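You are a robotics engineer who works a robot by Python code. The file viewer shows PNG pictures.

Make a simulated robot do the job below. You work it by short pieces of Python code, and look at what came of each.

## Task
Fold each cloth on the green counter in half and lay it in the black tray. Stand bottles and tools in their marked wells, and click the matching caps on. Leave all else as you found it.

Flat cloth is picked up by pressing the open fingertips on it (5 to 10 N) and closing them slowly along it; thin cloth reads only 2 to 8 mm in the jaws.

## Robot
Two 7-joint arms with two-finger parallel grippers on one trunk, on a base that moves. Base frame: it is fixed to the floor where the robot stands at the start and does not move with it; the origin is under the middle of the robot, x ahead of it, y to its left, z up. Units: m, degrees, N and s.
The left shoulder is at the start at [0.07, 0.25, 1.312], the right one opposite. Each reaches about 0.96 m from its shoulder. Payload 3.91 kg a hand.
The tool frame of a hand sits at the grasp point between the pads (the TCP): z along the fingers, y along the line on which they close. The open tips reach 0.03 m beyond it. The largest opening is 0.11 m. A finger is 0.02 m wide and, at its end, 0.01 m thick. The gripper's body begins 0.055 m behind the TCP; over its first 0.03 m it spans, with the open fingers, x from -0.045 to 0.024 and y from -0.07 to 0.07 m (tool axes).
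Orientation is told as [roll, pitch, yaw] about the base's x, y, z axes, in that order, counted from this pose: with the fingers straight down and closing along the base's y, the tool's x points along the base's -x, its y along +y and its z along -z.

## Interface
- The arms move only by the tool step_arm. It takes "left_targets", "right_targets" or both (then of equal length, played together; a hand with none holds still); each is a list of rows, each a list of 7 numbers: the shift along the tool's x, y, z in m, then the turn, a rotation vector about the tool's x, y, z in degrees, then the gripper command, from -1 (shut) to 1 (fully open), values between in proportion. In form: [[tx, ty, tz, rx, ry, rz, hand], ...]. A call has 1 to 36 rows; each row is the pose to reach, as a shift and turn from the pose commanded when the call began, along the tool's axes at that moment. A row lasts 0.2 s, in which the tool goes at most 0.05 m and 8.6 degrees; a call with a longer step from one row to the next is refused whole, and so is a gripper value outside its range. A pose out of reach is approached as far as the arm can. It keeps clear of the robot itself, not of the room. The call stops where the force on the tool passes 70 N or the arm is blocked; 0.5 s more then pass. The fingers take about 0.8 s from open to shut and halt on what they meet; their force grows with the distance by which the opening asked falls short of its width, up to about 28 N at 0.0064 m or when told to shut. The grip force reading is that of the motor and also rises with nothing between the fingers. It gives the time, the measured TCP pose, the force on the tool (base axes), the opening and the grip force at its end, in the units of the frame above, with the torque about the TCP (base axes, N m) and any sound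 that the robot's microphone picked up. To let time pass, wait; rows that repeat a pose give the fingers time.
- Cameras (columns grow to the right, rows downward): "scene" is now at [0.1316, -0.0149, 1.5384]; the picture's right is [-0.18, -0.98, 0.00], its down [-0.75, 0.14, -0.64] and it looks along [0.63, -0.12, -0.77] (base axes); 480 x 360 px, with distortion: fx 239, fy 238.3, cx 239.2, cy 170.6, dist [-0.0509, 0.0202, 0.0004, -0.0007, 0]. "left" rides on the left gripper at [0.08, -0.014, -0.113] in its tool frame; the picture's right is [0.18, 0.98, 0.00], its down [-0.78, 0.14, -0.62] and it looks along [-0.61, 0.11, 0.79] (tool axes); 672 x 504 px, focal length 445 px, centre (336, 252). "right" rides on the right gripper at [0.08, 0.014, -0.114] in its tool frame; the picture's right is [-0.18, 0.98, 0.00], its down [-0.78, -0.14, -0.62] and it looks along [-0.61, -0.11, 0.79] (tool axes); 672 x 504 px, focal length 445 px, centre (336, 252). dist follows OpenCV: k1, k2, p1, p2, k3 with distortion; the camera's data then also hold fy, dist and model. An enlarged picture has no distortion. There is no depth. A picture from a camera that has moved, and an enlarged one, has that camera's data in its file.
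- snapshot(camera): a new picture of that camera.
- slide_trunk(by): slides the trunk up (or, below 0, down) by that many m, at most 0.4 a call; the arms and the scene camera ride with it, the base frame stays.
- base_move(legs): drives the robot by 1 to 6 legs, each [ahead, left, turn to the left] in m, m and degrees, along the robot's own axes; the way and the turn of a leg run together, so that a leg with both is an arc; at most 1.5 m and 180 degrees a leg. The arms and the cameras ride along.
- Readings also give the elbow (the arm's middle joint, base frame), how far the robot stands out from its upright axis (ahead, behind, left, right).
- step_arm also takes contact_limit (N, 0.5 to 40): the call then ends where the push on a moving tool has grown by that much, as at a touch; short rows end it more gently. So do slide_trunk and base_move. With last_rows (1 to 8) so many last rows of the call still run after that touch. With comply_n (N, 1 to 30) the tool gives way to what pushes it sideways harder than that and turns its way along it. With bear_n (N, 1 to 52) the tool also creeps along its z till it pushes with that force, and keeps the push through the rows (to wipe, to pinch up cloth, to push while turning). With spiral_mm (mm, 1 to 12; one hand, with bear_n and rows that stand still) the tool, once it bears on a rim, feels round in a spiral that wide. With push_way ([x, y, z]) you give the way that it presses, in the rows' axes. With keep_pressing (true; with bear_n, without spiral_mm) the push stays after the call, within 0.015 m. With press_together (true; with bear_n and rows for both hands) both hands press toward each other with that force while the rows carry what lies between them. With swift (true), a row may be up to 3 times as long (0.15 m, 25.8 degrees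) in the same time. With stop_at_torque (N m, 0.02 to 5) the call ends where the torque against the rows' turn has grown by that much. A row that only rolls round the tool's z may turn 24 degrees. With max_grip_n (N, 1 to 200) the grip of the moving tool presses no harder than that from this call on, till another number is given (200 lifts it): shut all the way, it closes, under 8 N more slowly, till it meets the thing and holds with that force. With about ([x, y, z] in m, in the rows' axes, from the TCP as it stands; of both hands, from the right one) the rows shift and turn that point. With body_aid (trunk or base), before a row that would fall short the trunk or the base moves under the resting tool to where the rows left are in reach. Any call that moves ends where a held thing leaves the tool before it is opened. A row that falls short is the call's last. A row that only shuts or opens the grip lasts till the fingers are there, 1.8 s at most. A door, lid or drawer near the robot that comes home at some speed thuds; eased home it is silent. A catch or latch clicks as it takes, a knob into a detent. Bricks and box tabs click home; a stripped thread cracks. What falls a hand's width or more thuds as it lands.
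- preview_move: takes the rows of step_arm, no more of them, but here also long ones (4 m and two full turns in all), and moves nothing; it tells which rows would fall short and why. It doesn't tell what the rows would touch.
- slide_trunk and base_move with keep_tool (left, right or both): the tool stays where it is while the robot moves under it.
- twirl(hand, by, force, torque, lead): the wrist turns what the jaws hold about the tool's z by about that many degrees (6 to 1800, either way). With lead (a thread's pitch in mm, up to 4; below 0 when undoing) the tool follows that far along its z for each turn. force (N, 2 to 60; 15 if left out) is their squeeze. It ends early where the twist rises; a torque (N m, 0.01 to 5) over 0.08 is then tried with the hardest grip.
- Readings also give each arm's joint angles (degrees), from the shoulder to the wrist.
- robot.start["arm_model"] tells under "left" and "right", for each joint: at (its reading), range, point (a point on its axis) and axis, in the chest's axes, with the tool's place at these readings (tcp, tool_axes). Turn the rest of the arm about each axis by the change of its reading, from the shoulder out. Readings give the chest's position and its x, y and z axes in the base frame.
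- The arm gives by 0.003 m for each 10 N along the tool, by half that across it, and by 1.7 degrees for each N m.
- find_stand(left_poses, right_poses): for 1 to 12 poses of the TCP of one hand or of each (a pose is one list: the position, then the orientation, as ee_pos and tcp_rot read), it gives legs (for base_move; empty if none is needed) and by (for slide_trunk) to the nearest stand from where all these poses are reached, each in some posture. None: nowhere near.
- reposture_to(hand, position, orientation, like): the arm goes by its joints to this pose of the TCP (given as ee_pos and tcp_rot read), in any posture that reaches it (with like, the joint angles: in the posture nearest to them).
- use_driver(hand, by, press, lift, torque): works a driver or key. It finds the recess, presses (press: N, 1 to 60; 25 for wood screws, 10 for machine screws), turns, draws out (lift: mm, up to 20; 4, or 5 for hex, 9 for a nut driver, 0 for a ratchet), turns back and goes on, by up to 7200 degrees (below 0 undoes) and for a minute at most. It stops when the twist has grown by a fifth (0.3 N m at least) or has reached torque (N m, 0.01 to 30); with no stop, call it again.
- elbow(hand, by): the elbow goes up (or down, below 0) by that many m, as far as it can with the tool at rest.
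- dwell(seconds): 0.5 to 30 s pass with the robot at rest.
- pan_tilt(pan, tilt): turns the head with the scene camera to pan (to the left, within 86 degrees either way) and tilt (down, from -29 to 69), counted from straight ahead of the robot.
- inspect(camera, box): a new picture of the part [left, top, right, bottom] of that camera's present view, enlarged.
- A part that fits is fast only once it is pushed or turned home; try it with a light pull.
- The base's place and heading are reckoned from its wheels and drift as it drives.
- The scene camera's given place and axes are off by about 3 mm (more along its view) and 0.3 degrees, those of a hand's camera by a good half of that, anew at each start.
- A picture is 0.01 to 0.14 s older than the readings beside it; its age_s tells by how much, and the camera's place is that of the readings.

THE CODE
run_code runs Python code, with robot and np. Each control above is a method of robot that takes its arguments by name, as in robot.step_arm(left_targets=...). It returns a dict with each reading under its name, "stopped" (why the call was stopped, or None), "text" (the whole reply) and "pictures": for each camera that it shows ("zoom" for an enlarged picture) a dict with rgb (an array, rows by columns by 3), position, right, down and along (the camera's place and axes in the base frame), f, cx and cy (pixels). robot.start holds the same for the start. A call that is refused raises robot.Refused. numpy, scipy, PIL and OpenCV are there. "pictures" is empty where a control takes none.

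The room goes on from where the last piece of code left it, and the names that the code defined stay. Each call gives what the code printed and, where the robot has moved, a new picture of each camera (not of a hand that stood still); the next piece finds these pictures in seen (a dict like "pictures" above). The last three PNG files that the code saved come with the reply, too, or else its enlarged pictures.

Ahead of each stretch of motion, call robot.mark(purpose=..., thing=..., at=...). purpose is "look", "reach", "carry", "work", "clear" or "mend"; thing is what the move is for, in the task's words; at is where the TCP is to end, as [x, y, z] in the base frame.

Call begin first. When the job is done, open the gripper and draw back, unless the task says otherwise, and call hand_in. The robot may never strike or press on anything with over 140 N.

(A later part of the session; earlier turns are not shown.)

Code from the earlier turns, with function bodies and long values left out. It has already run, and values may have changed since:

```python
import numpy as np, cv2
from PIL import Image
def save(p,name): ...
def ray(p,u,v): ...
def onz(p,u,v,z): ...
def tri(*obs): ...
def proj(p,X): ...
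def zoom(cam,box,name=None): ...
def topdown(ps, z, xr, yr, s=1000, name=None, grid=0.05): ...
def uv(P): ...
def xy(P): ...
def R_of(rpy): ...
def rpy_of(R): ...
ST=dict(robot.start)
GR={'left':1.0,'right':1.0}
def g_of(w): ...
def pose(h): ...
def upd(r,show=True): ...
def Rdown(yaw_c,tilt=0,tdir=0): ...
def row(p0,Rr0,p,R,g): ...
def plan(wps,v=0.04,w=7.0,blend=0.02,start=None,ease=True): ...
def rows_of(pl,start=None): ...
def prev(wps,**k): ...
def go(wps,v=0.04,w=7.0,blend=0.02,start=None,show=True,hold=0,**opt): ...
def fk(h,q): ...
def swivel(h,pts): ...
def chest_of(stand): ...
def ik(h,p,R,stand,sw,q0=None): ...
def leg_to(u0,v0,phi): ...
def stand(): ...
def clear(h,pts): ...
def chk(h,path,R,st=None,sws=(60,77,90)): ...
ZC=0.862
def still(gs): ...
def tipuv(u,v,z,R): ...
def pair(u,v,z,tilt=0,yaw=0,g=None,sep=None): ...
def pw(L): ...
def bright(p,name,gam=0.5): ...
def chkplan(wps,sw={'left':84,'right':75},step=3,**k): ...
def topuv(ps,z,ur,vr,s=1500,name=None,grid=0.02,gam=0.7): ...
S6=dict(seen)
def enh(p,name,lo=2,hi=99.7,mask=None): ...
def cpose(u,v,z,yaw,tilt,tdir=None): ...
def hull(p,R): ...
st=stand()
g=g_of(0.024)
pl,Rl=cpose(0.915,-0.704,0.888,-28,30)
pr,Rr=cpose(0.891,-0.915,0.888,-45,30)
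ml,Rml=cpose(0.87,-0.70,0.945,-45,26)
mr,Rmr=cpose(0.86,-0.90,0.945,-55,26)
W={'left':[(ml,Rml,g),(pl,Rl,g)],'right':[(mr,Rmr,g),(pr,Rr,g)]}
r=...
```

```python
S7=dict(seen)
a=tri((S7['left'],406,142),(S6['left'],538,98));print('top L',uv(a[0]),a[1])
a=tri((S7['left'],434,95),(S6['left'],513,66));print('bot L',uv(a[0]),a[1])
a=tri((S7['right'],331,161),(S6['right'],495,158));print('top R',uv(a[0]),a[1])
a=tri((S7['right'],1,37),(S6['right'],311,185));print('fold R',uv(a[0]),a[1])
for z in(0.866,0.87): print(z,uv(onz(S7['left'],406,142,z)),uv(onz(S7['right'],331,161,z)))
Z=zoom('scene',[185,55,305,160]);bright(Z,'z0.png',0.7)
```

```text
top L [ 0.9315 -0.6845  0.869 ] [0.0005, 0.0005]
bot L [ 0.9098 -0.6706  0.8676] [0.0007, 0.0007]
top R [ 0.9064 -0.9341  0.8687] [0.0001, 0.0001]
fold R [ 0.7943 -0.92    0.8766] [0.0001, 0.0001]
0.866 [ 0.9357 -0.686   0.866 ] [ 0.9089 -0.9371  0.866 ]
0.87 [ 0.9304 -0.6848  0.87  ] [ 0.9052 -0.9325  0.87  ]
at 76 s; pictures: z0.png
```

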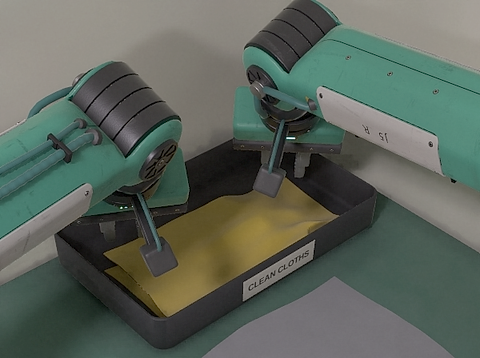

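```python
pl,Rl=cpose(0.918,-0.704,0.863,-28,30);pr,Rr=cpose(0.891,-0.915,0.863,-45,30)
r=go({'left':[(pl,Rl,None)],'right':[(pr,Rr,None)]},v=0.003,blend=0,contact_limit=3)
def low(h):
    p,R=pose(h);return uv(p+0.03*R[:,2]+0.008*R[:,0])
print(low('left'),low('right'))
```

```text
t 78.3 stopped: stopped in row 9 (right hand): the force on the tool changed by as much as was asked; the commanded pose now lies on the row's line, as far along as the tool got
  left p [ 1.0339 -0.5     0.899 ] uv [ 0.9098 -0.7009] rot [0.2, -30.1, -16.0] F [0.7, 0.0, -0.1] w 0.0232 gf 0.0 elb_uv [ 0.738  -0.2921  1.0779] q [71.3, -0.7, -75.2, 51.8, 41.2, -71.6, 56.3]
  right p [ 1.0529 -0.709   0.8994] uv [ 0.8857 -0.9093] rot [0.1, -29.9, -33.3] F [1.1, 0.1, 1.6] w 0.0234 gf 0.1 elb_uv [ 0.4512 -0.7939  1.123 ] q [78.2, 17.7, -86.3, 43.2, -120.1, 60.1, -131.3]
   ["left joints allow a turn about the tool's z of: [240.0, -140.0]", "right joints allow a turn about the tool's z of: [320.0, -40.0]", 'stops so far: 1', "stopped in row 9 (right hand): the force on the tool changed by as much as was asked; the commanded pose now lies on the row's line, as far along as the tool got"]
[ 0.917  -0.7046  0.869 ] [ 0.8914 -0.915   0.8694]
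at 78 s; pictures: scene, right, left
```

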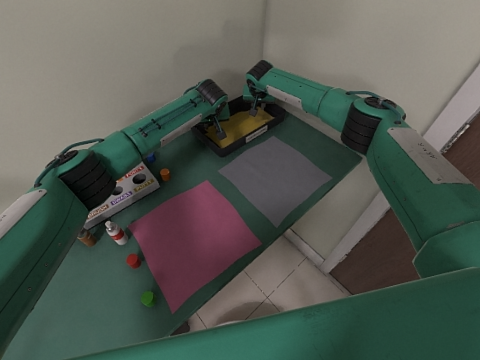

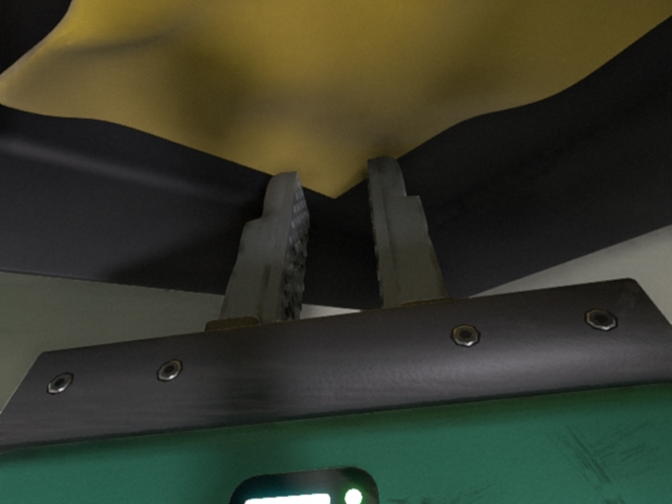

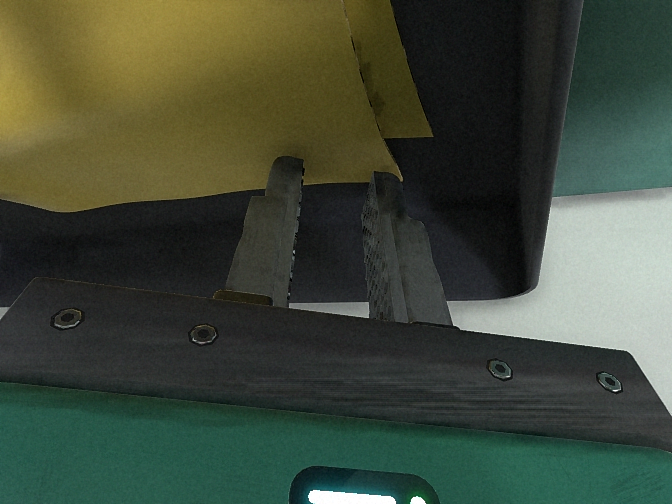

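```python
def pinch(w0,shift={'left':0,'right':0},n=5,force=5.5,way=None,pre=3,hands=('left','right')):
    kw={}
    for h in hands:
        rows=[[0,0,0,0,0,0,g_of(w0)]]*pre
        for i in range(1,n+1):
            s=np.array(shift[h]) if hasattr(shift[h],'__len__') else np.array([0,shift[h],0])
            rows=rows+[list(map(float,s*i/n))+[0,0,0,g_of(w0*(1-i/n))]]
        rows=rows+[rows[-1]]*2;kw[h+'_targets']=rows
    if way is not None: kw['push_way']=way
    r=upd(robot.step_arm(bear_n=force,**kw))
    if not r['stopped']:
        for h in hands: GR[h]=-1
    return r
r=pinch(0.024,{'left':-0.010,'right':0.008},way=[0.5,0,0.866])
```

```text
t 80.4 stopped: None
  left p [ 1.031  -0.5083  0.8957] uv [ 0.9053 -0.7084] rot [0.2, -30.4, -16.1] F [1.0, 1.7, 5.7] w 0.0024 gf 8.7 elb_uv [ 0.7319 -0.3009  1.0768] q [71.1, -2.3, -75.3, 49.8, 40.6, -70.9, 56.2]
  right p [ 1.0568 -0.7022  0.8988] uv [ 0.8909 -0.9035] rot [-0.1, -30.4, -33.1] F [0.5, -0.7, 5.2] w 0.0019 gf 28.2 elb_uv [ 0.4564 -0.7881  1.1228] q [78.2, 16.5, -86.6, 42.1, -120.4, 59.7, -131.3]
   ["left joints allow a turn about the tool's z of: [230.0, -140.0]", "right joints allow a turn about the tool's z of: [320.0, -40.0]", 'stops so far: 1']
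at 80 s; pictures: scene, right, left
```

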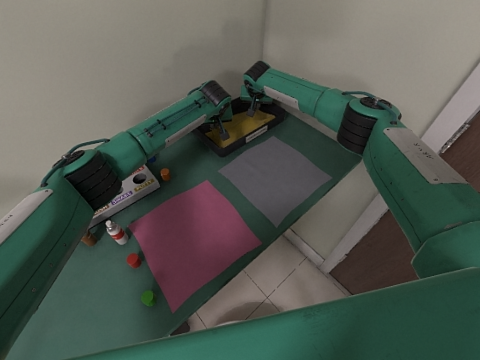

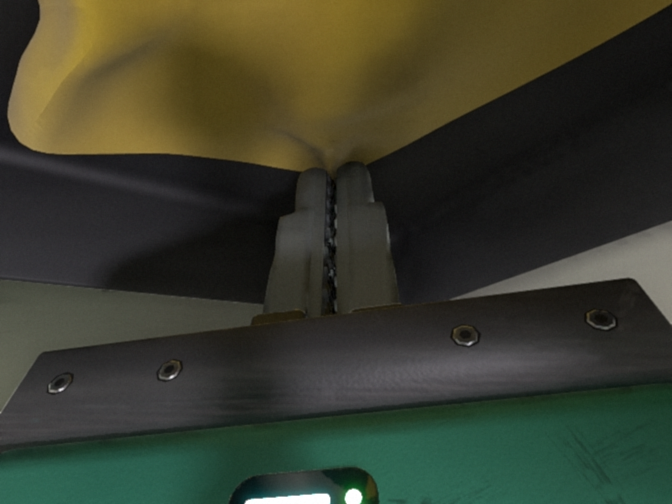

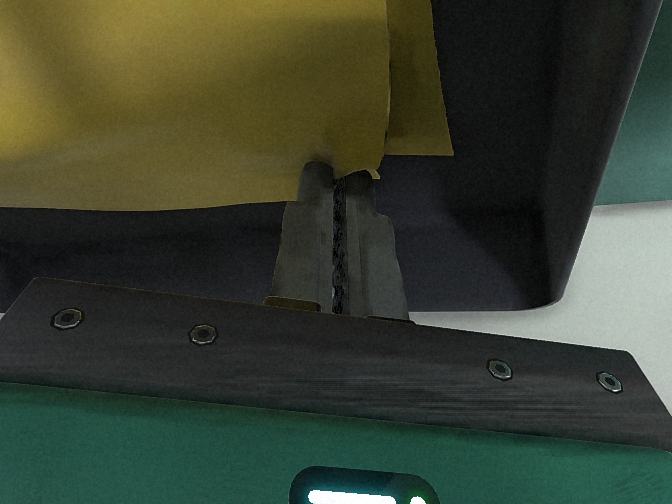

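```python
def cp2(u,z,dv=0,tl=30,du=0,g=None,sep=0.195):
    a=cpose(u+du/2,VC+dv+sep/2,z,-28,tl);b=cpose(u-du/2,VC+dv-sep/2,z,-45,tl);return (a[0],a[1],g),(b[0],b[1],g)
print(low('left'),low('right'))
VC=-0.808
r=go(pw([cp2(0.90,0.885,du=0.014),cp2(0.875,0.99,du=0.005)]),v=0.015,blend=0.01)
Z=zoom('scene',[185,55,305,160]);bright(Z,'z0.png',0.7)
```

```text
[ 0.9126 -0.7122  0.8658] [ 0.8967 -0.9094  0.8689]
t 83.2 stopped: None
  left p [ 0.9979 -0.515   1.0171] uv [ 0.8715 -0.7082] rot [-0.1, -29.6, -16.3] F [0.5, 0.2, -0.4] w 0.0022 gf 8.1 elb_uv [ 0.7504 -0.2957  1.1259] q [78.2, -0.3, -71.1, 61.5, 44.9, -84.6, 58.4]
  right p [ 1.0337 -0.7039  1.0174] uv [ 0.8679 -0.9004] rot [0.0, -29.8, -33.1] F [1.6, 0.5, 0.4] w 0.0019 gf 28.3 elb_uv [ 0.4259 -0.8266  1.1808] q [86.7, 23.7, -85.2, 56.1, -117.4, 71.2, -128.9]
   ["left joints allow a turn about the tool's z of: [240.0, -140.0]", "right joints allow a turn about the tool's z of: [320.0, -40.0]", 'stops so far: 1']
at 83 s; pictures: scene, right, left, z0.png
```

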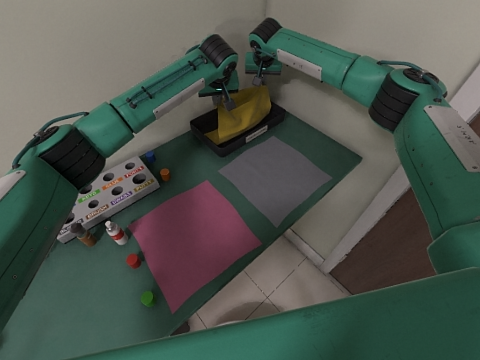

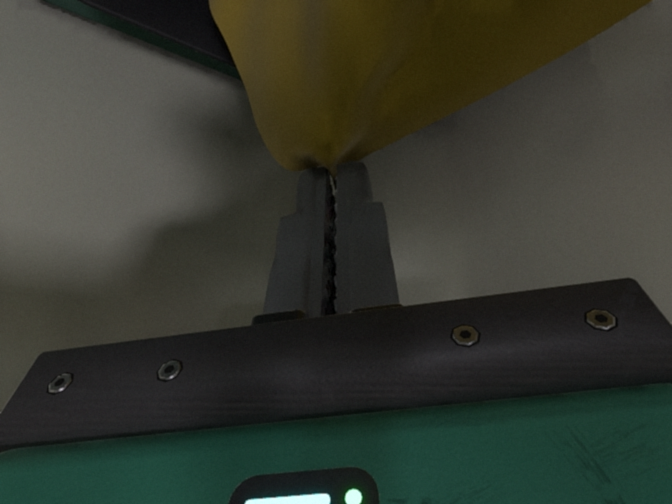

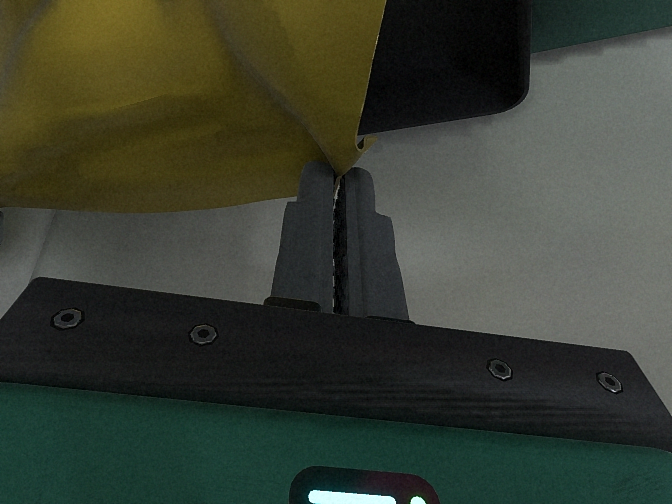

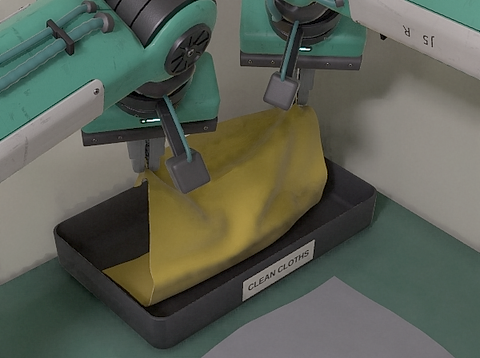

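```python
r=go(pw([cp2(0.90,1.06),cp2(0.915,1.135)]),v=0.02,blend=0.01,hold=2)
Z8=zoom('scene',[175,35,315,160]);bright(Z8,'z0.png',0.7)
```

```text
t 86.6 stopped: None
  left p [ 1.0336 -0.5058  1.1636] uv [ 0.9083 -0.7065] rot [0.2, -30.1, -16.0] F [0.5, 0.3, -0.4] w 0.0022 gf 8.7 elb_uv [ 0.7464 -0.3142  1.2151] q [90.6, -3.0, -65.3, 51.3, 50.3, -90.3, 49.4]
  right p [ 1.0748 -0.6957  1.1649] uv [ 0.9098 -0.9008] rot [-0.1, -29.8, -33.1] F [1.3, 0.6, 0.4] w 0.0019 gf 28.5 elb_uv [ 0.4804 -0.7665  1.2599] q [98.0, 12.0, -82.3, 34.6, -111.6, 77.9, -142.0]
   ["left joints allow a turn about the tool's z of: [220.0, -130.0]", "right joints allow a turn about the tool's z of: [320.0, -30.0]", 'stops so far: 1']
at 87 s; pictures: scene, right, left, z0.png
```

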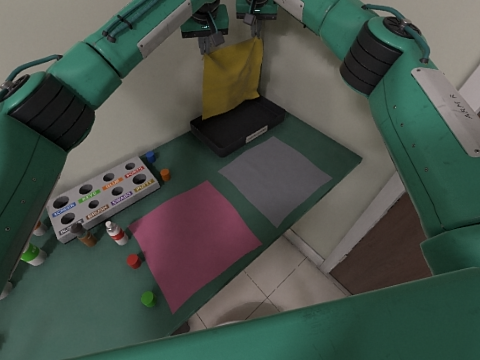

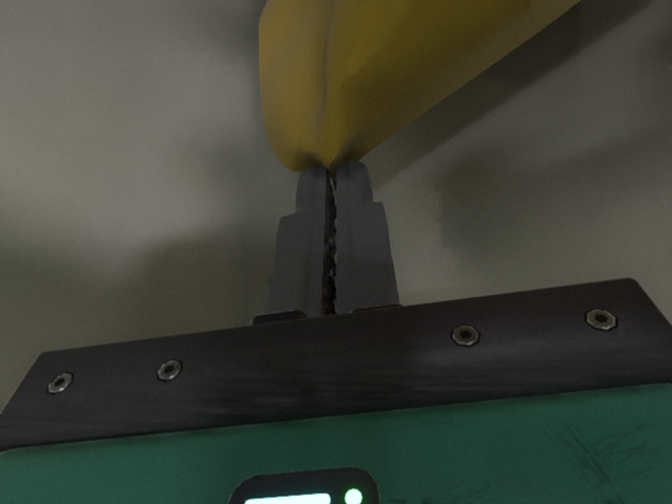

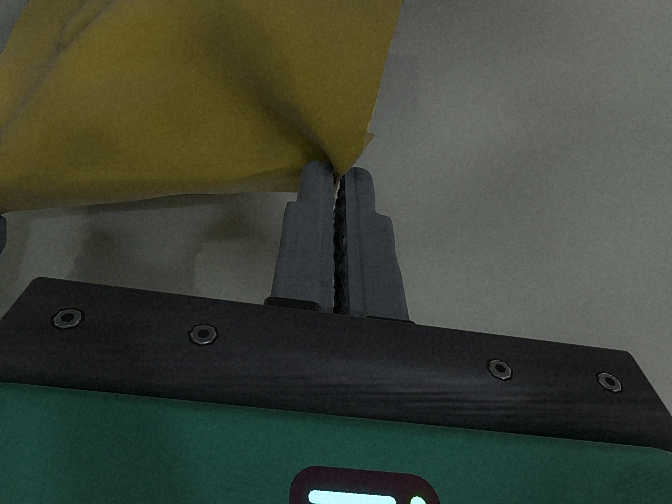

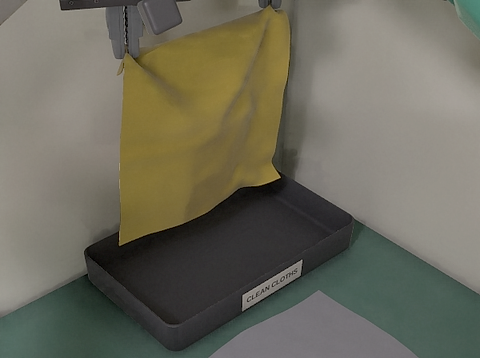

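```python
def onu(p,a,b,u):
    o,d=ray(p,a,b);o=uv(o);d=uv(d);return o+d*(u-o[0])/d[0]
for u in(0.90,0.915,0.93):
    print(u,'hemL',onu(Z8,119,246,u),'hemR',onu(Z8,281,177,u),'mid',onu(Z8,200,216,u),onu(Z8,240,188,u),'tipL',onu(Z8,128,55,u),'tipR',onu(Z8,272,8,u))
print(low('left'),low('right'))
print('tray check',uv(onz(Z8,172,325,0.904)),uv(onz(Z8,85,252,0.904)),uv(onz(Z8,355,219,0.904)))
```

```text
0.9 hemL [ 0.9    -0.6587  0.9359] hemR [ 0.9    -0.9208  0.9185] mid [ 0.9    -0.78    0.9212] [ 0.9    -0.8467  0.9332] tipL [ 0.9    -0.6989  1.1423] tipR [ 0.9    -0.8871  1.1384]
0.915 hemL [ 0.915  -0.6672  0.9226] hemR [ 0.915  -0.9363  0.9048] mid [ 0.915  -0.7918  0.9075] [ 0.915  -0.8603  0.9198] tipL [ 0.915  -0.7084  1.1346] tipR [ 0.915  -0.9018  1.1306]
0.93 hemL [ 0.93   -0.6757  0.9093] hemR [ 0.93   -0.9518  0.891 ] mid [ 0.93   -0.8035  0.8939] [ 0.93   -0.8738  0.9065] tipL [ 0.93   -0.718   1.1269] tipR [ 0.93   -0.9164  1.1227]
[ 0.9156 -0.7102  1.1336] [ 0.9154 -0.9065  1.1349]
tray check [ 0.7832 -0.6445  0.904 ] [ 0.9534 -0.6405  0.904 ] [ 0.7839 -0.9438  0.904 ]
at 87 s; pictures: none, as the robot has not moved
```

```python
def cp3(u,z,dv=0,du=0,g=None,sep=0.196,tl=30,tr=(36,-28)):
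    a=cpose(u+du/2,VC+dv+sep/2,z,-28,tl);b=cpose(u-du/2,VC+dv-sep/2,z,-45,*tr);return (a[0],a[1],g),(b[0],b[1],g)
VC=-0.800
a,b=cp3(0.922,1.105,du=-0.008);print(hull(*a[:2]),'\n',hull(*b[:2]))
a,b=cp3(0.912,0.873,du=0.004);print(hull(*a[:2]),'\n',hull(*b[:2]))
W=pw([cp3(0.922,1.108,du=-0.008),cp3(0.90,1.085,du=-0.008),cp3(0.803,0.990,du=-0.004),cp3(0.835,0.972),cp3(0.893,0.900,du=0.002),cp3(0.905,0.884,du=0.004)])
chkplan(W,v=0.014,blend=0.006,step=5);r=prev(W,v=0.014,blend=0.006)
```

```text
umax 0.955 vmin -0.767 zmin 1.171 | cam zmin 1.165 umax 0.839 
 umax 0.958 vmin -0.960 zmin 1.152 | cam zmin 1.146 umax 0.856
umax 0.951 vmin -0.767 zmin 0.939 | cam zmin 0.933 umax 0.835 
 umax 0.942 vmin -0.960 zmin 0.920 | cam zmin 0.914 umax 0.840
left max err 0 lamp 0.243 wall 
right max err 0 lamp 0.743 wall [0.075, 0.068, 0.048, 0.035, 0.063, 0.068, 0.068]
27 rows: every row is in reach
at 87 s; pictures: scene
```

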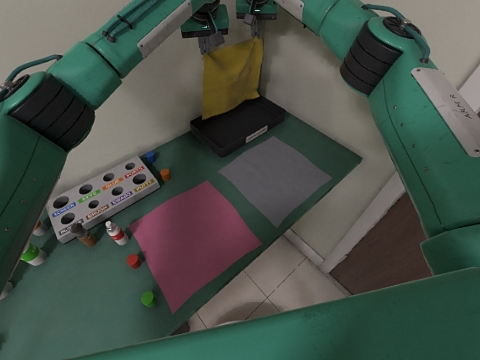

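```python
r=go(W,v=0.014,blend=0.006)
Z9=zoom('scene',[180,70,300,165]);bright(Z9,'z0.png',0.7)
```

```text
t 93.4 stopped: None
  left p [ 1.0224 -0.5003  0.9149] uv [ 0.8985 -0.6988] rot [-0.2, -30.0, -16.3] F [0.6, 0.4, -0.5] w 0.0022 gf 9.4 elb_uv [ 0.7421 -0.2856  1.0791] q [71.3, 0.4, -74.0, 56.0, 40.9, -74.5, 57.1]
  right p [ 1.0558 -0.693   0.9124] uv [ 0.8918 -0.8943] rot [12.0, -34.2, -37.0] F [1.3, 0.3, 0.9] w 0.0019 gf 27.9 elb_uv [ 0.4215 -0.8184  1.116 ] q [76.6, 22.9, -83.5, 52.7, -121.2, 52.5, -126.8]
   ["left joints allow a turn about the tool's z of: [240.0, -140.0]", "right joints allow a turn about the tool's z of: [320.0, -50.0]", 'stops so far: 1']
at 93 s; pictures: scene, right, left, z0.png
```

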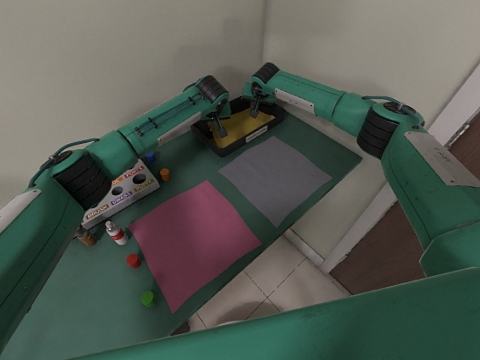

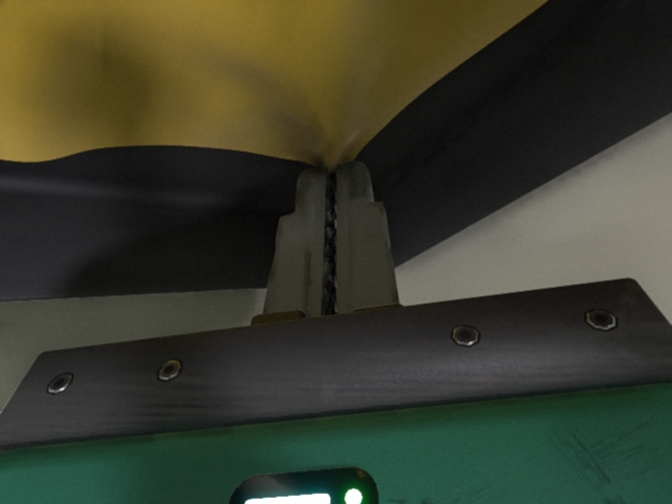

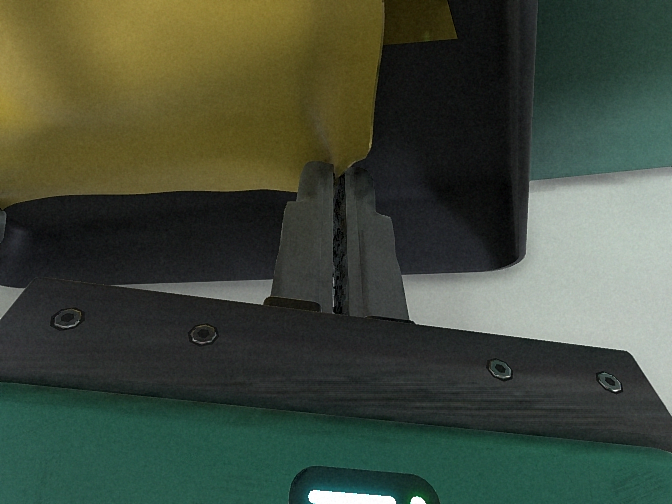

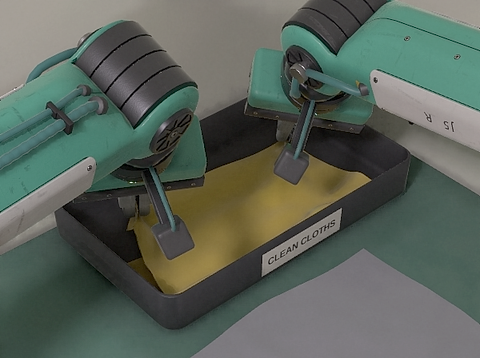

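```python
S9=dict(seen)
print('bot L',uv(onz(S9['left'],457,39,0.8676)),uv(onz(S9['left'],385,44,0.8676)),'scene',uv(onz(Z9,127,264,0.868)))
print('fold L',uv(onz(Z9,172,295,0.875)),'fold R',uv(onz(Z9,367,178,0.875)))
print(low('left'),low('right'))
a=topuv([S9['left']],0.869,(0.76,0.98),(-0.97,-0.62),s=2000);b=topuv([S9['right']],0.869,(0.76,0.98),(-0.97,-0.62),s=2000);c=topuv([Z9],0.872,(0.76,0.98),(-0.97,-0.62),s=2000)
Image.fromarray(np.vstack([a,b,c])).save('z0.png')
```

```text
bot L [ 0.8769 -0.6591  0.8676] [ 0.8735 -0.6791  0.8676] scene [ 0.8703 -0.6602  0.868 ]
fold L [ 0.8055 -0.663   0.875 ] fold R [ 0.8104 -0.9134  0.875 ]
[ 0.9056 -0.7027  0.8849] [ 0.903  -0.8976  0.8836]
at 93 s; pictures: z0.png
```

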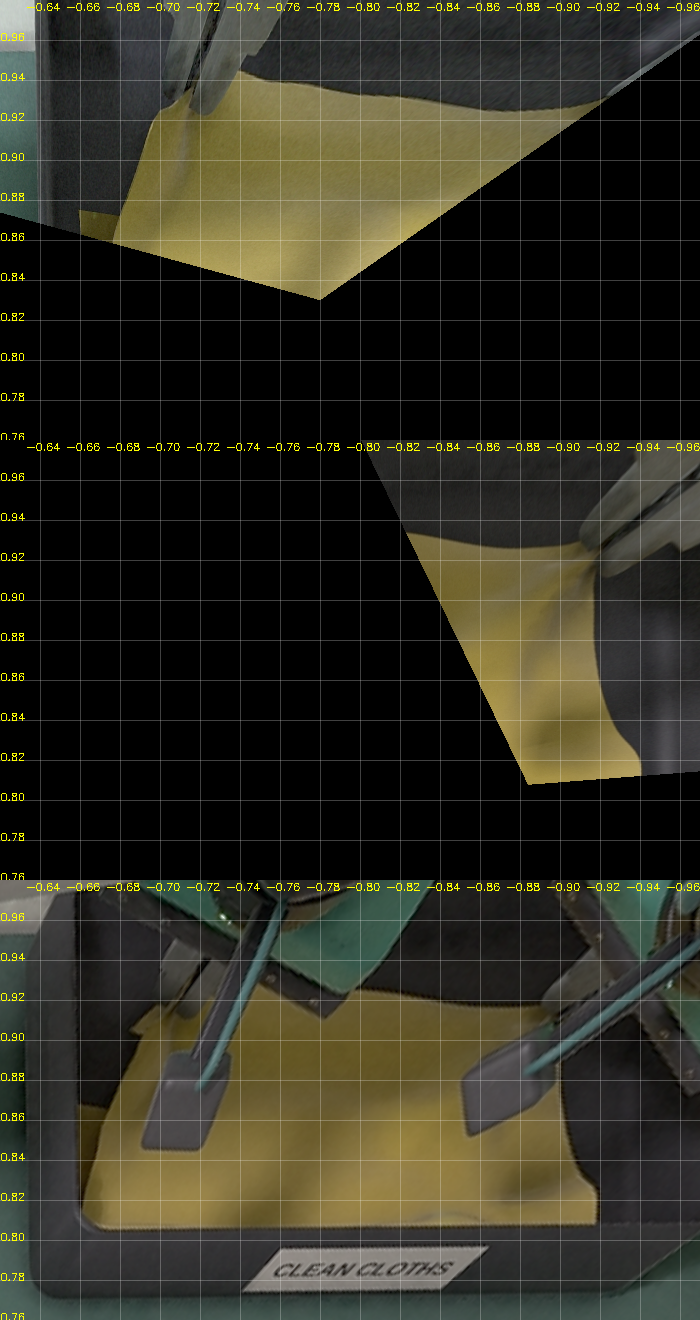

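```python
Z=zoom('left',[360,0,480,90]);bright(Z,'z0.png',0.55)
Z=zoom('scene',[205,120,250,160]);bright(Z,'z1.png',0.55)
Z=zoom('scene',[240,95,290,135]);bright(Z,'z2.png',0.55)
```

```text
at 93 s; pictures: z0.png, z1.png, z2.png
```

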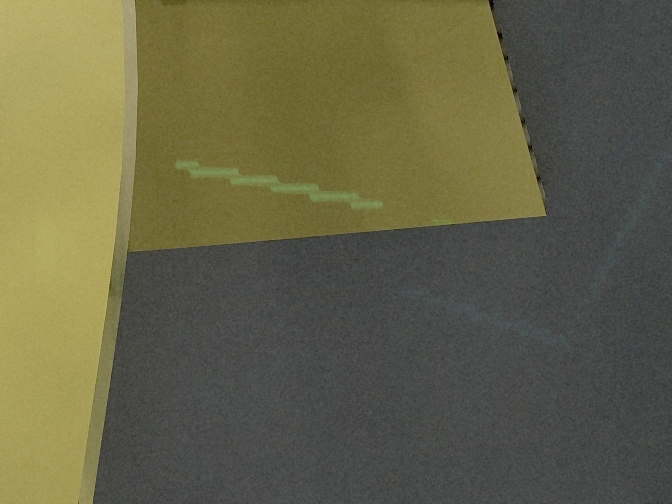

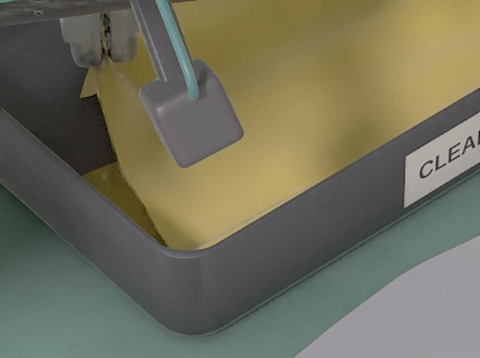

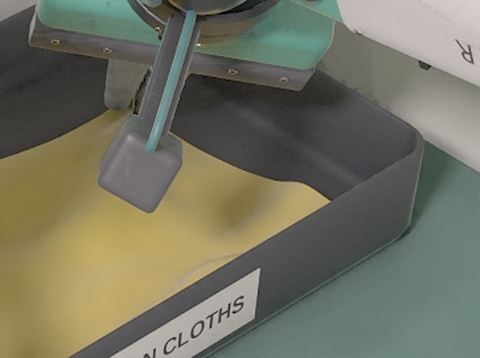

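```python
def cp4(u,z,t,dv=0,du=0,g=None,sep=0.197,tdr=-45):
    a=cpose(u+du/2,VC+dv+sep/2,z,-28,t);b=cpose(u-du/2,VC+dv-sep/2,z,-45,t,tdr);return (a[0],a[1],g),(b[0],b[1],g)
VC=-0.803
W=pw([cp4(0.87,0.99,26),cp4(0.85,1.11,16),cp4(0.815,1.125,12)])
chkplan(W,v=0.022,blend=0.01,step=4);r=prev(W,v=0.022,blend=0.01)
if 'every row is in reach' in r['text']:
    r=go(W,v=0.022,blend=0.01,hold=3)
    Z10=zoom('scene',[175,35,315,165]);bright(Z10,'z0.png',0.7)
```

```text
left max err 0 lamp 0.244 wall 
right max err 0 lamp 0.743 wall [0.068, 0.071, 0.06, 0.041, 0.035]
15 rows: every row is in reach
t 97.7 stopped: None
  left p [ 0.9442 -0.5229  1.156 ] uv [ 0.8173 -0.7049] rot [0.2, -11.9, -16.3] F [0.5, -0.5, -0.3] w 0.0024 gf 8.1 elb_uv [ 0.7266 -0.3409  1.2121] q [90.1, -7.8, -61.0, 50.8, 60.3, -105.2, 53.2]
  right p [ 0.9833 -0.7174  1.1563] uv [ 0.8158 -0.9033] rot [0.0, -12.2, -33.3] F [1.3, 0.9, -0.1] w 0.0019 gf 27.8 elb_uv [ 0.4268 -0.8215  1.255 ] q [97.6, 23.0, -79.6, 48.0, -101.8, 94.9, -140.9]
   ["left joints allow a turn about the tool's z of: [220.0, -130.0]", "right joints allow a turn about the tool's z of: [320.0, -30.0]", 'stops so far: 1']
at 98 s; pictures: scene, right, left, z0.png
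```

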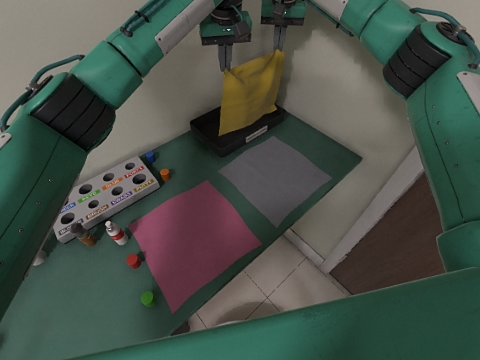

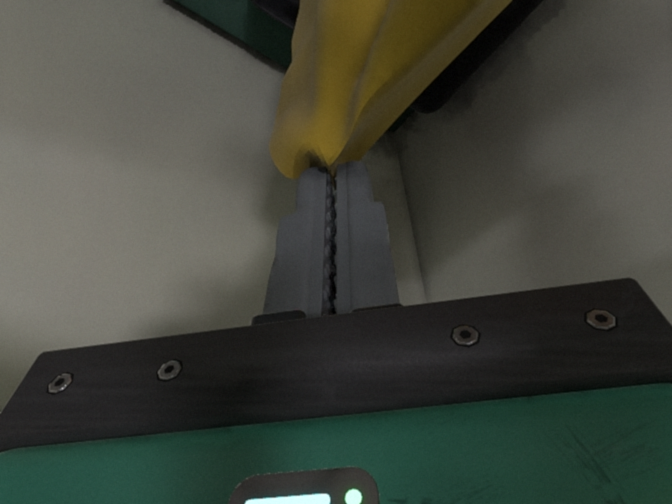

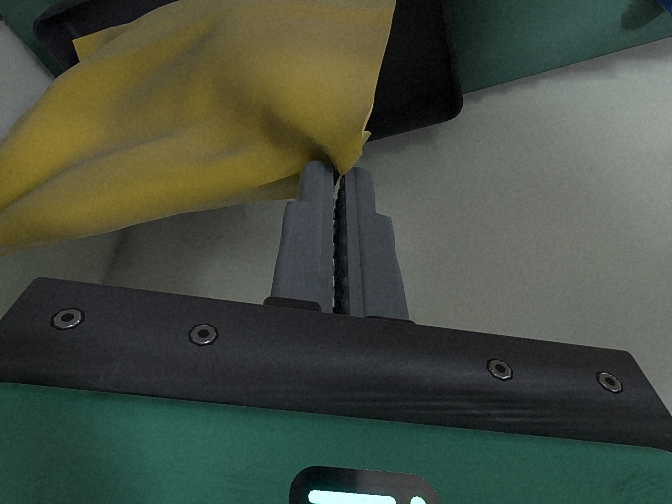

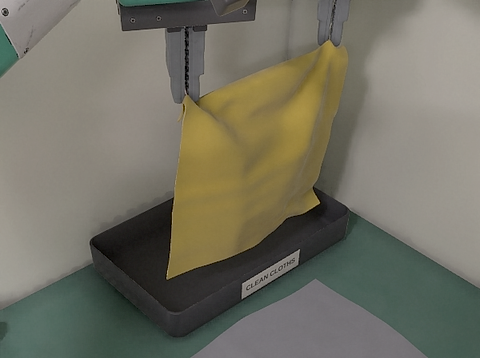

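```python
S10=dict(seen)
a=tri((Z10,321,204),(S10['left'],73,38));print('hem R',uv(a[0]),a[1])
for z in(0.887,0.9,0.915): print(z,[uv(onz(Z10,a,b,z))[:2] for a,b in((167,279),(215,262),(255,246),(287,218),(321,204))])
print(low('left'),low('right'))
```

```text
hem R [ 0.7997 -0.905   0.9255] [0.0039, 0.0039]
0.887 [array([ 0.85  , -0.6833]), array([ 0.836 , -0.7497]), array([ 0.8265, -0.8102]), array([ 0.8425, -0.8839]), array([ 0.8347, -0.9426])]
0.9 [array([ 0.8378, -0.6752]), array([ 0.8241, -0.74  ]), array([ 0.8149, -0.799 ]), array([ 0.8305, -0.871 ]), array([ 0.8229, -0.9283])]
0.915 [array([ 0.8237, -0.6658]), array([ 0.8104, -0.7287]), array([ 0.8015, -0.7861]), array([ 0.8167, -0.856 ]), array([ 0.8093, -0.9117])]
[ 0.8159 -0.7041  1.125 ] [ 0.8148 -0.9023  1.1253]
at 98 s; pictures: none, as the robot has not moved
```

```python
W=pw([cp4(0.809,1.078,12),cp4(0.812,1.070,12),cp4(0.84,1.060,16),cp4(0.872,1.035,22),cp4(0.905,0.995,29,tdr=-35),cp4(0.918,0.965,33,tdr=-30)])
for a,b in zip(W['left'][-2:],W['right'][-2:]): print(hull(*a[:2]),'|',hull(*b[:2]))
r=go(W,v=0.011,blend=0.004)
Z11=zoom('scene',[180,60,310,165]);bright(Z11,'z0.png',0.7)
```

```text
umax 0.943 vmin -0.770 zmin 1.062 | cam zmin 1.057 umax 0.828 | umax 0.953 vmin -0.963 zmin 1.056 | cam zmin 1.055 umax 0.848
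umax 0.950 vmin -0.767 zmin 1.028 | cam zmin 1.017 umax 0.836 | umax 0.957 vmin -0.964 zmin 1.018 | cam zmin 1.014 umax 0.853
t 104.2 stopped: None
  left p [ 1.0328 -0.4995  0.9944] uv [ 0.9088 -0.7001] rot [-0.3, -32.9, -16.0] F [0.2, 0.0, -0.1] w 0.0022 gf 8.5 elb_uv [ 0.756  -0.2837  1.1171] q [76.9, 1.6, -72.6, 59.2, 42.5, -78.5, 57.1]
  right p [ 1.0729 -0.693   0.994 ] uv [ 0.9085 -0.8978] rot [9.7, -31.5, -36.0] F [1.7, 0.4, 0.6] w 0.0019 gf 27.8 elb_uv [ 0.4455 -0.8072  1.1632] q [83.8, 19.7, -82.9, 47.3, -114.3, 60.7, -133.1]
   ["left joints allow a turn about the tool's z of: [240.0, -140.0]", "right joints allow a turn about the tool's z of: [320.0, -40.0]", 'stops so far: 1']
at 104 s; pictures: scene, right, left, z0.png
```

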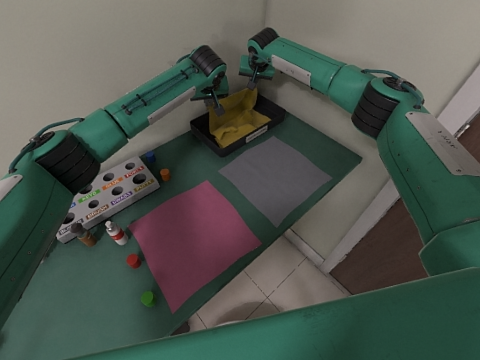

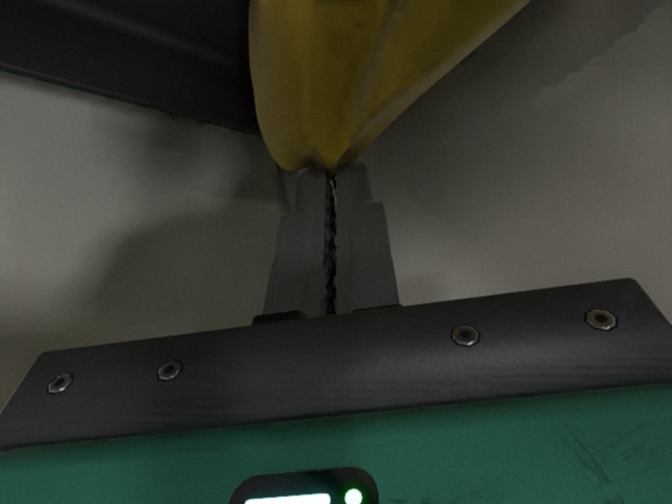

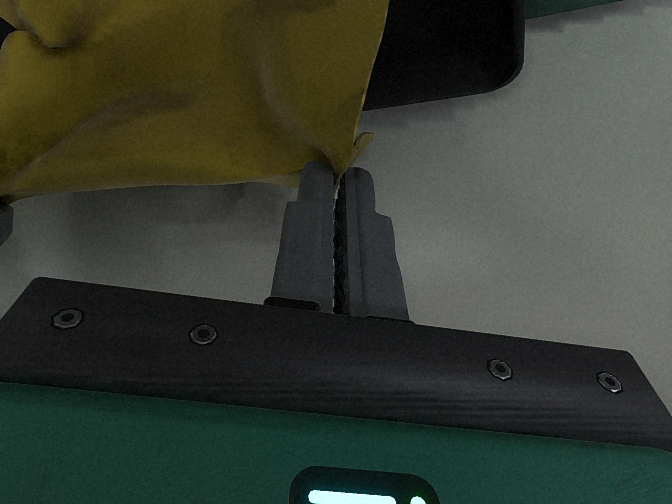

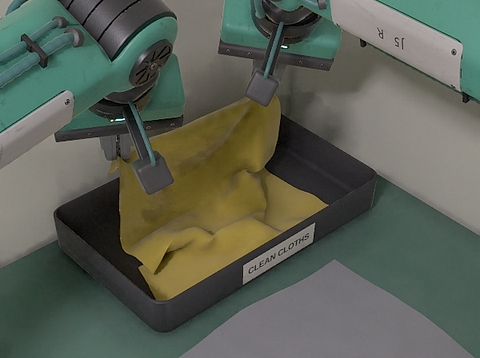

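```python
W=pw([cp4(0.921,1.008,33,tdr=-30)])
r=go(W,v=0.011,blend=0.004)
Z12=zoom('scene',[180,60,310,165]);bright(Z12,'z0.png',0.7)
Z13=zoom('scene',[200,90,280,150]);bright(Z13,'z1.png',0.7)
```

```text
t 106.0 stopped: None
  left p [ 1.0362 -0.4998  1.0377] uv [ 0.9121 -0.7011] rot [0.3, -32.9, -16.4] F [0.3, 0.7, -0.7] w 0.0022 gf 8.6 elb_uv [ 0.7582 -0.2881  1.139 ] q [80.0, 1.1, -70.6, 58.8, 43.8, -81.7, 55.2]
  right p [ 1.076  -0.6925  1.0376] uv [ 0.9116 -0.8979] rot [9.7, -31.5, -36.0] F [1.0, 0.2, 0.6] w 0.0019 gf 28.2 elb_uv [ 0.4487 -0.8058  1.1851] q [87.1, 19.3, -82.1, 46.7, -112.8, 63.9, -134.3]
   ["left joints allow a turn about the tool's z of: [230.0, -140.0]", "right joints allow a turn about the tool's z of: [320.0, -30.0]", 'stops so far: 1']
at 106 s; pictures: scene, right, left, z0.png, z1.png
```

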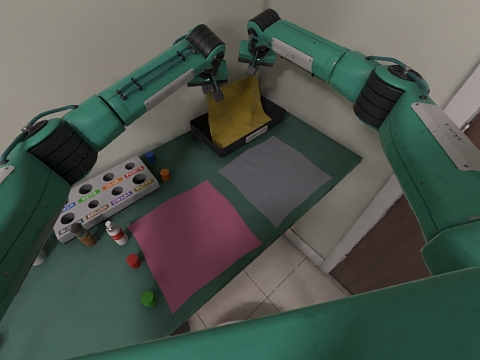

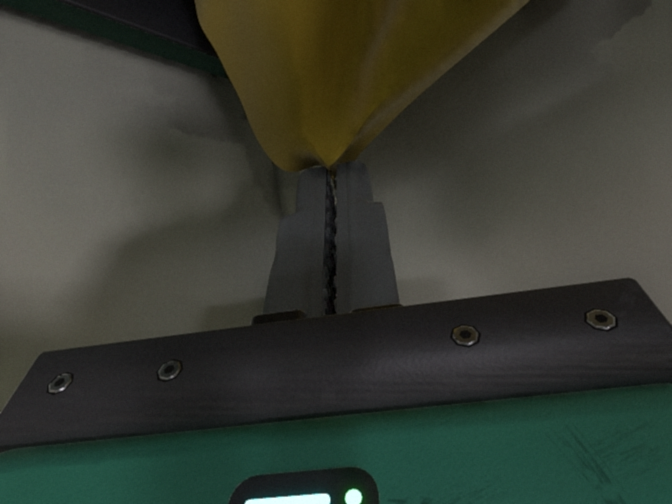

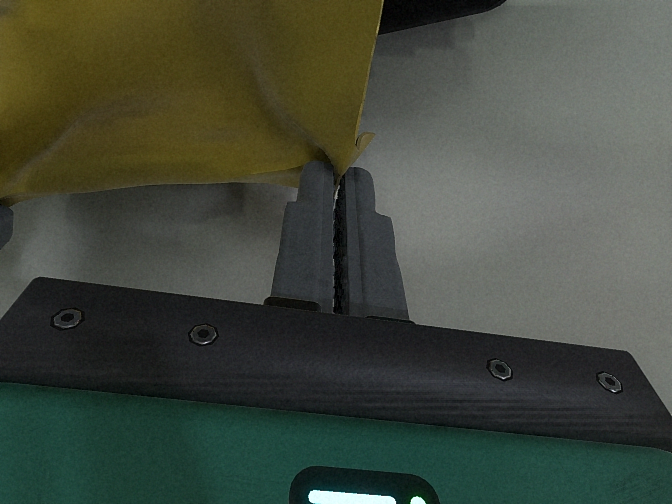

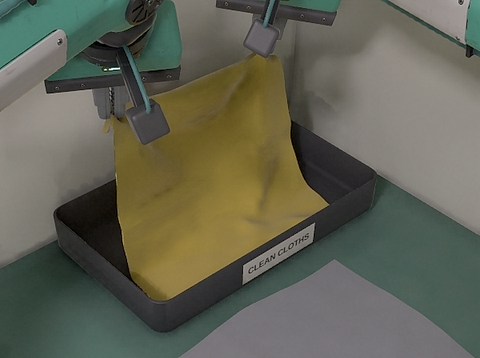

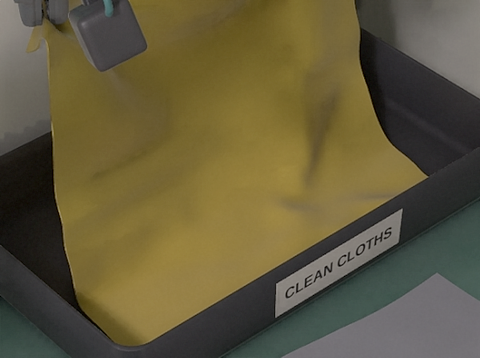

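```python
W=pw([cp4(0.941,1.006,48,tdr=-28),cp4(0.942,0.972,48,tdr=-28)])
for a,b in zip(W['left'],W['right']): print(hull(*a[:2]),'|',hull(*b[:2]))
chkplan(W,v=0.01,blend=0.004,step=3)
r=go(W,v=0.01,w=4,blend=0.004)
Z13=zoom('scene',[185,70,305,160]);bright(Z13,'z1.png',0.7)
```

```text
umax 0.950 vmin -0.755 zmin 1.051 | cam zmin 1.018 umax 0.845 | umax 0.953 vmin -0.956 zmin 1.036 | cam zmin 1.013 umax 0.858
umax 0.951 vmin -0.755 zmin 1.017 | cam zmin 0.984 umax 0.846 | umax 0.954 vmin -0.956 zmin 1.002 | cam zmin 0.979 umax 0.859
left max err 0 lamp 0.239 wall 
right max err 0 lamp 0.743 wall [0.065, 0.081, 0.081, 0.081]
t 108.3 stopped: None
  left p [ 1.0503 -0.4916  0.9975] uv [ 0.9276 -0.696 ] rot [-0.5, -48.1, -15.7] F [0.8, 0.5, 0.0] w 0.0022 gf 8.5 elb_uv [ 0.7678 -0.2565  1.1051] q [75.4, 5.8, -76.9, 66.6, 29.0, -71.2, 66.1]
  right p [ 1.089  -0.6871  0.9977] uv [ 0.9255 -0.8953] rot [17.6, -45.7, -40.3] F [1.7, 0.1, 0.8] w 0.0019 gf 27.7 elb_uv [ 0.4258 -0.8227  1.146 ] q [81.2, 23.2, -83.9, 55.8, -129.3, 47.9, -120.0]
   ["left joints allow a turn about the tool's z of: [260.0, -140.0]", "right joints allow a turn about the tool's z of: [320.0, -60.0]", 'stops so far: 1']
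at 108 s; pictures: scene, right, left, z1.png
```

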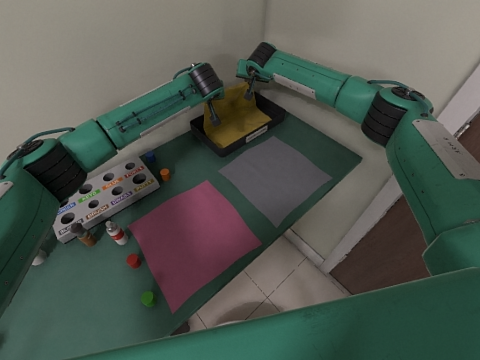

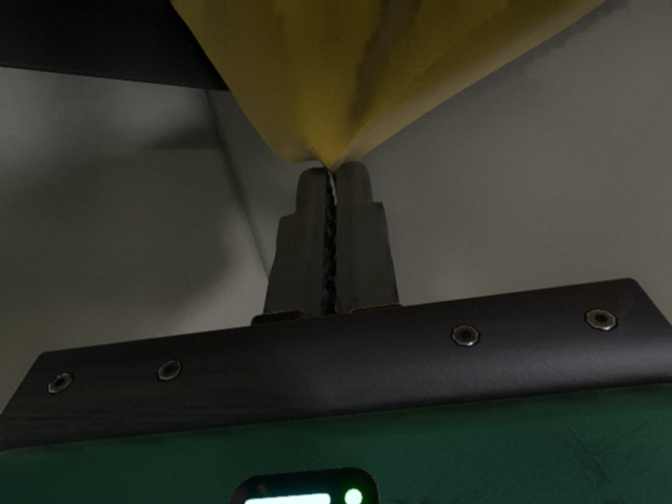

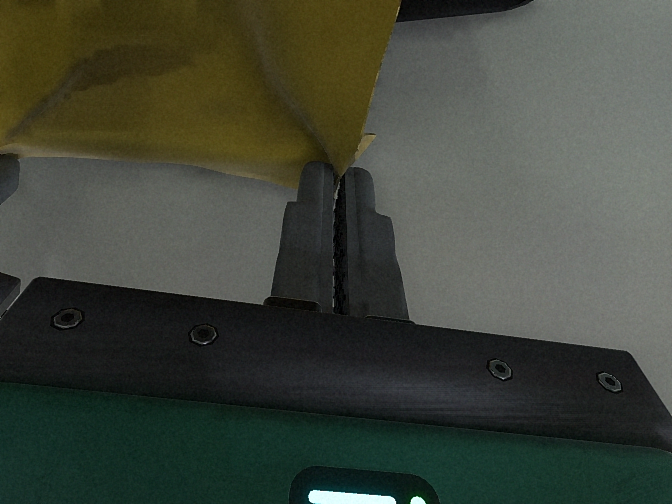

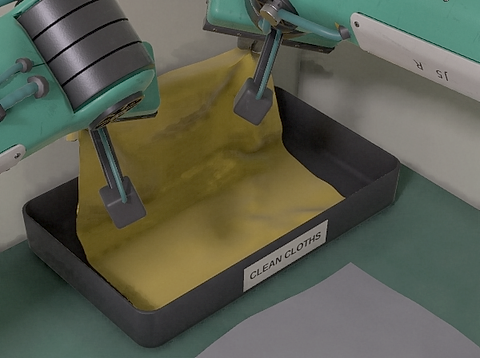

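```python
W=pw([cp4(0.905,0.958,38,tdr=-32),cp4(0.86,0.925,24,tdr=-42),cp4(0.832,0.895,14)])
chkplan(W,v=0.01,blend=0.005,step=4)
r=go(W,v=0.01,w=4,blend=0.005)
Z14=zoom('scene',[185,70,305,160]);bright(Z14,'z1.png',0.7)
```

```text
left max err 0 lamp 0.239 wall 
right max err 0 lamp 0.743 wall [0.081, 0.075, 0.066, 0.046, 0.041]
t 111.8 stopped: None
  left p [ 0.9591 -0.5195  0.9266] uv [ 0.8326 -0.7047] rot [0.1, -14.2, -16.2] F [0.2, 0.1, 0.0] w 0.0022 gf 8.9 elb_uv [ 0.7272 -0.3144  1.0891] q [72.8, -4.3, -71.0, 53.5, 52.2, -87.0, 55.2]
  right p [ 0.9988 -0.7126  0.9259] uv [ 0.832  -0.9018] rot [-0.1, -14.0, -33.2] F [0.8, 0.4, 0.4] w 0.0019 gf 27.5 elb_uv [ 0.4285 -0.8189  1.143 ] q [80.8, 22.5, -84.1, 48.2, -107.5, 75.4, -137.6]
   ["left joints allow a turn about the tool's z of: [230.0, -130.0]", "right joints allow a turn about the tool's z of: [320.0, -30.0]", 'stops so far: 1']
at 112 s; pictures: scene, right, left, z1.png
```

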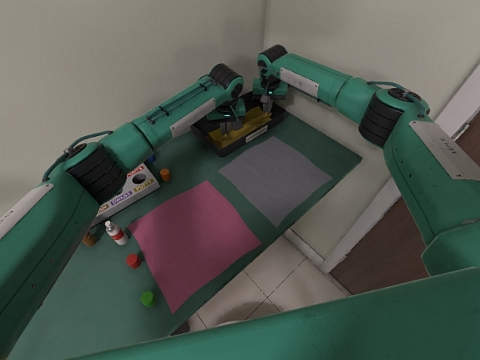

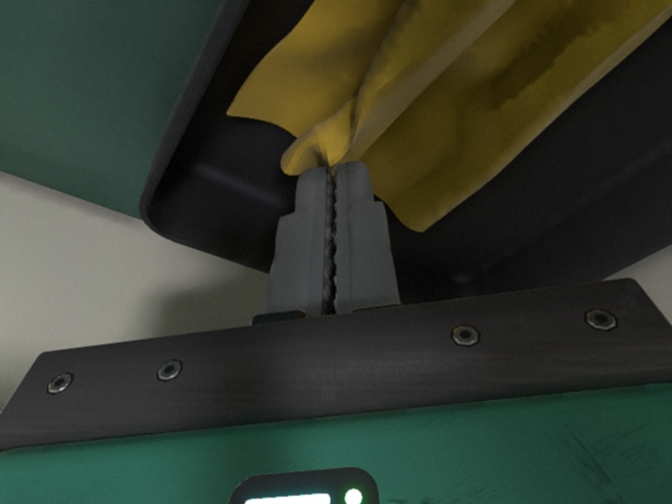

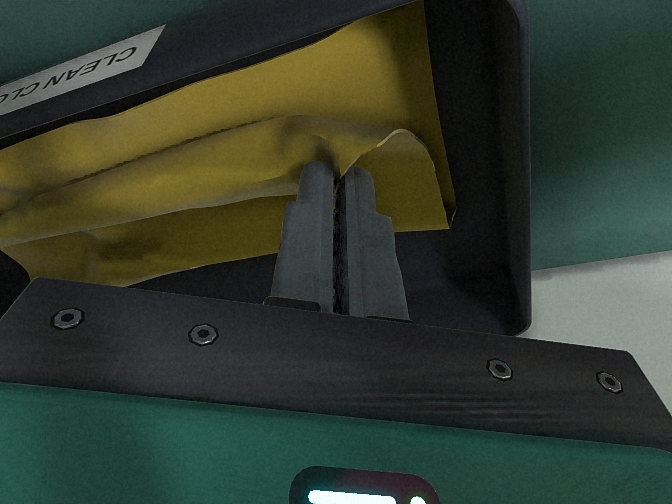

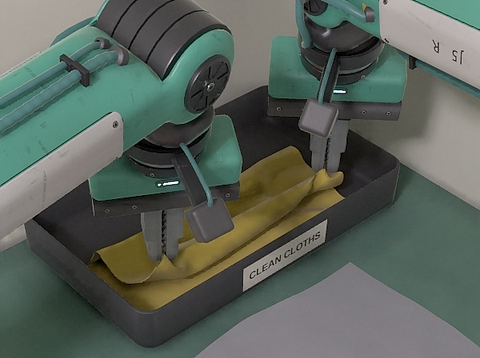

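```python
S14=dict(seen)
a=topuv([S14['left']],0.869,(0.76,0.98),(-0.97,-0.62),s=2000);b=topuv([S14['right']],0.869,(0.76,0.98),(-0.97,-0.62),s=2000);c=topuv([Z14],0.872,(0.76,0.98),(-0.97,-0.62),s=2000)
Image.fromarray(np.vstack([a,b,c])).save('z0.png')
Z=zoom('left',[230,60,490,255]);bright(Z,'z1.png',0.65)
Z=zoom('scene',[200,100,280,155]);bright(Z,'z2.png',0.65)
```

```text
at 112 s; pictures: z0.png, z1.png, z2.png
```

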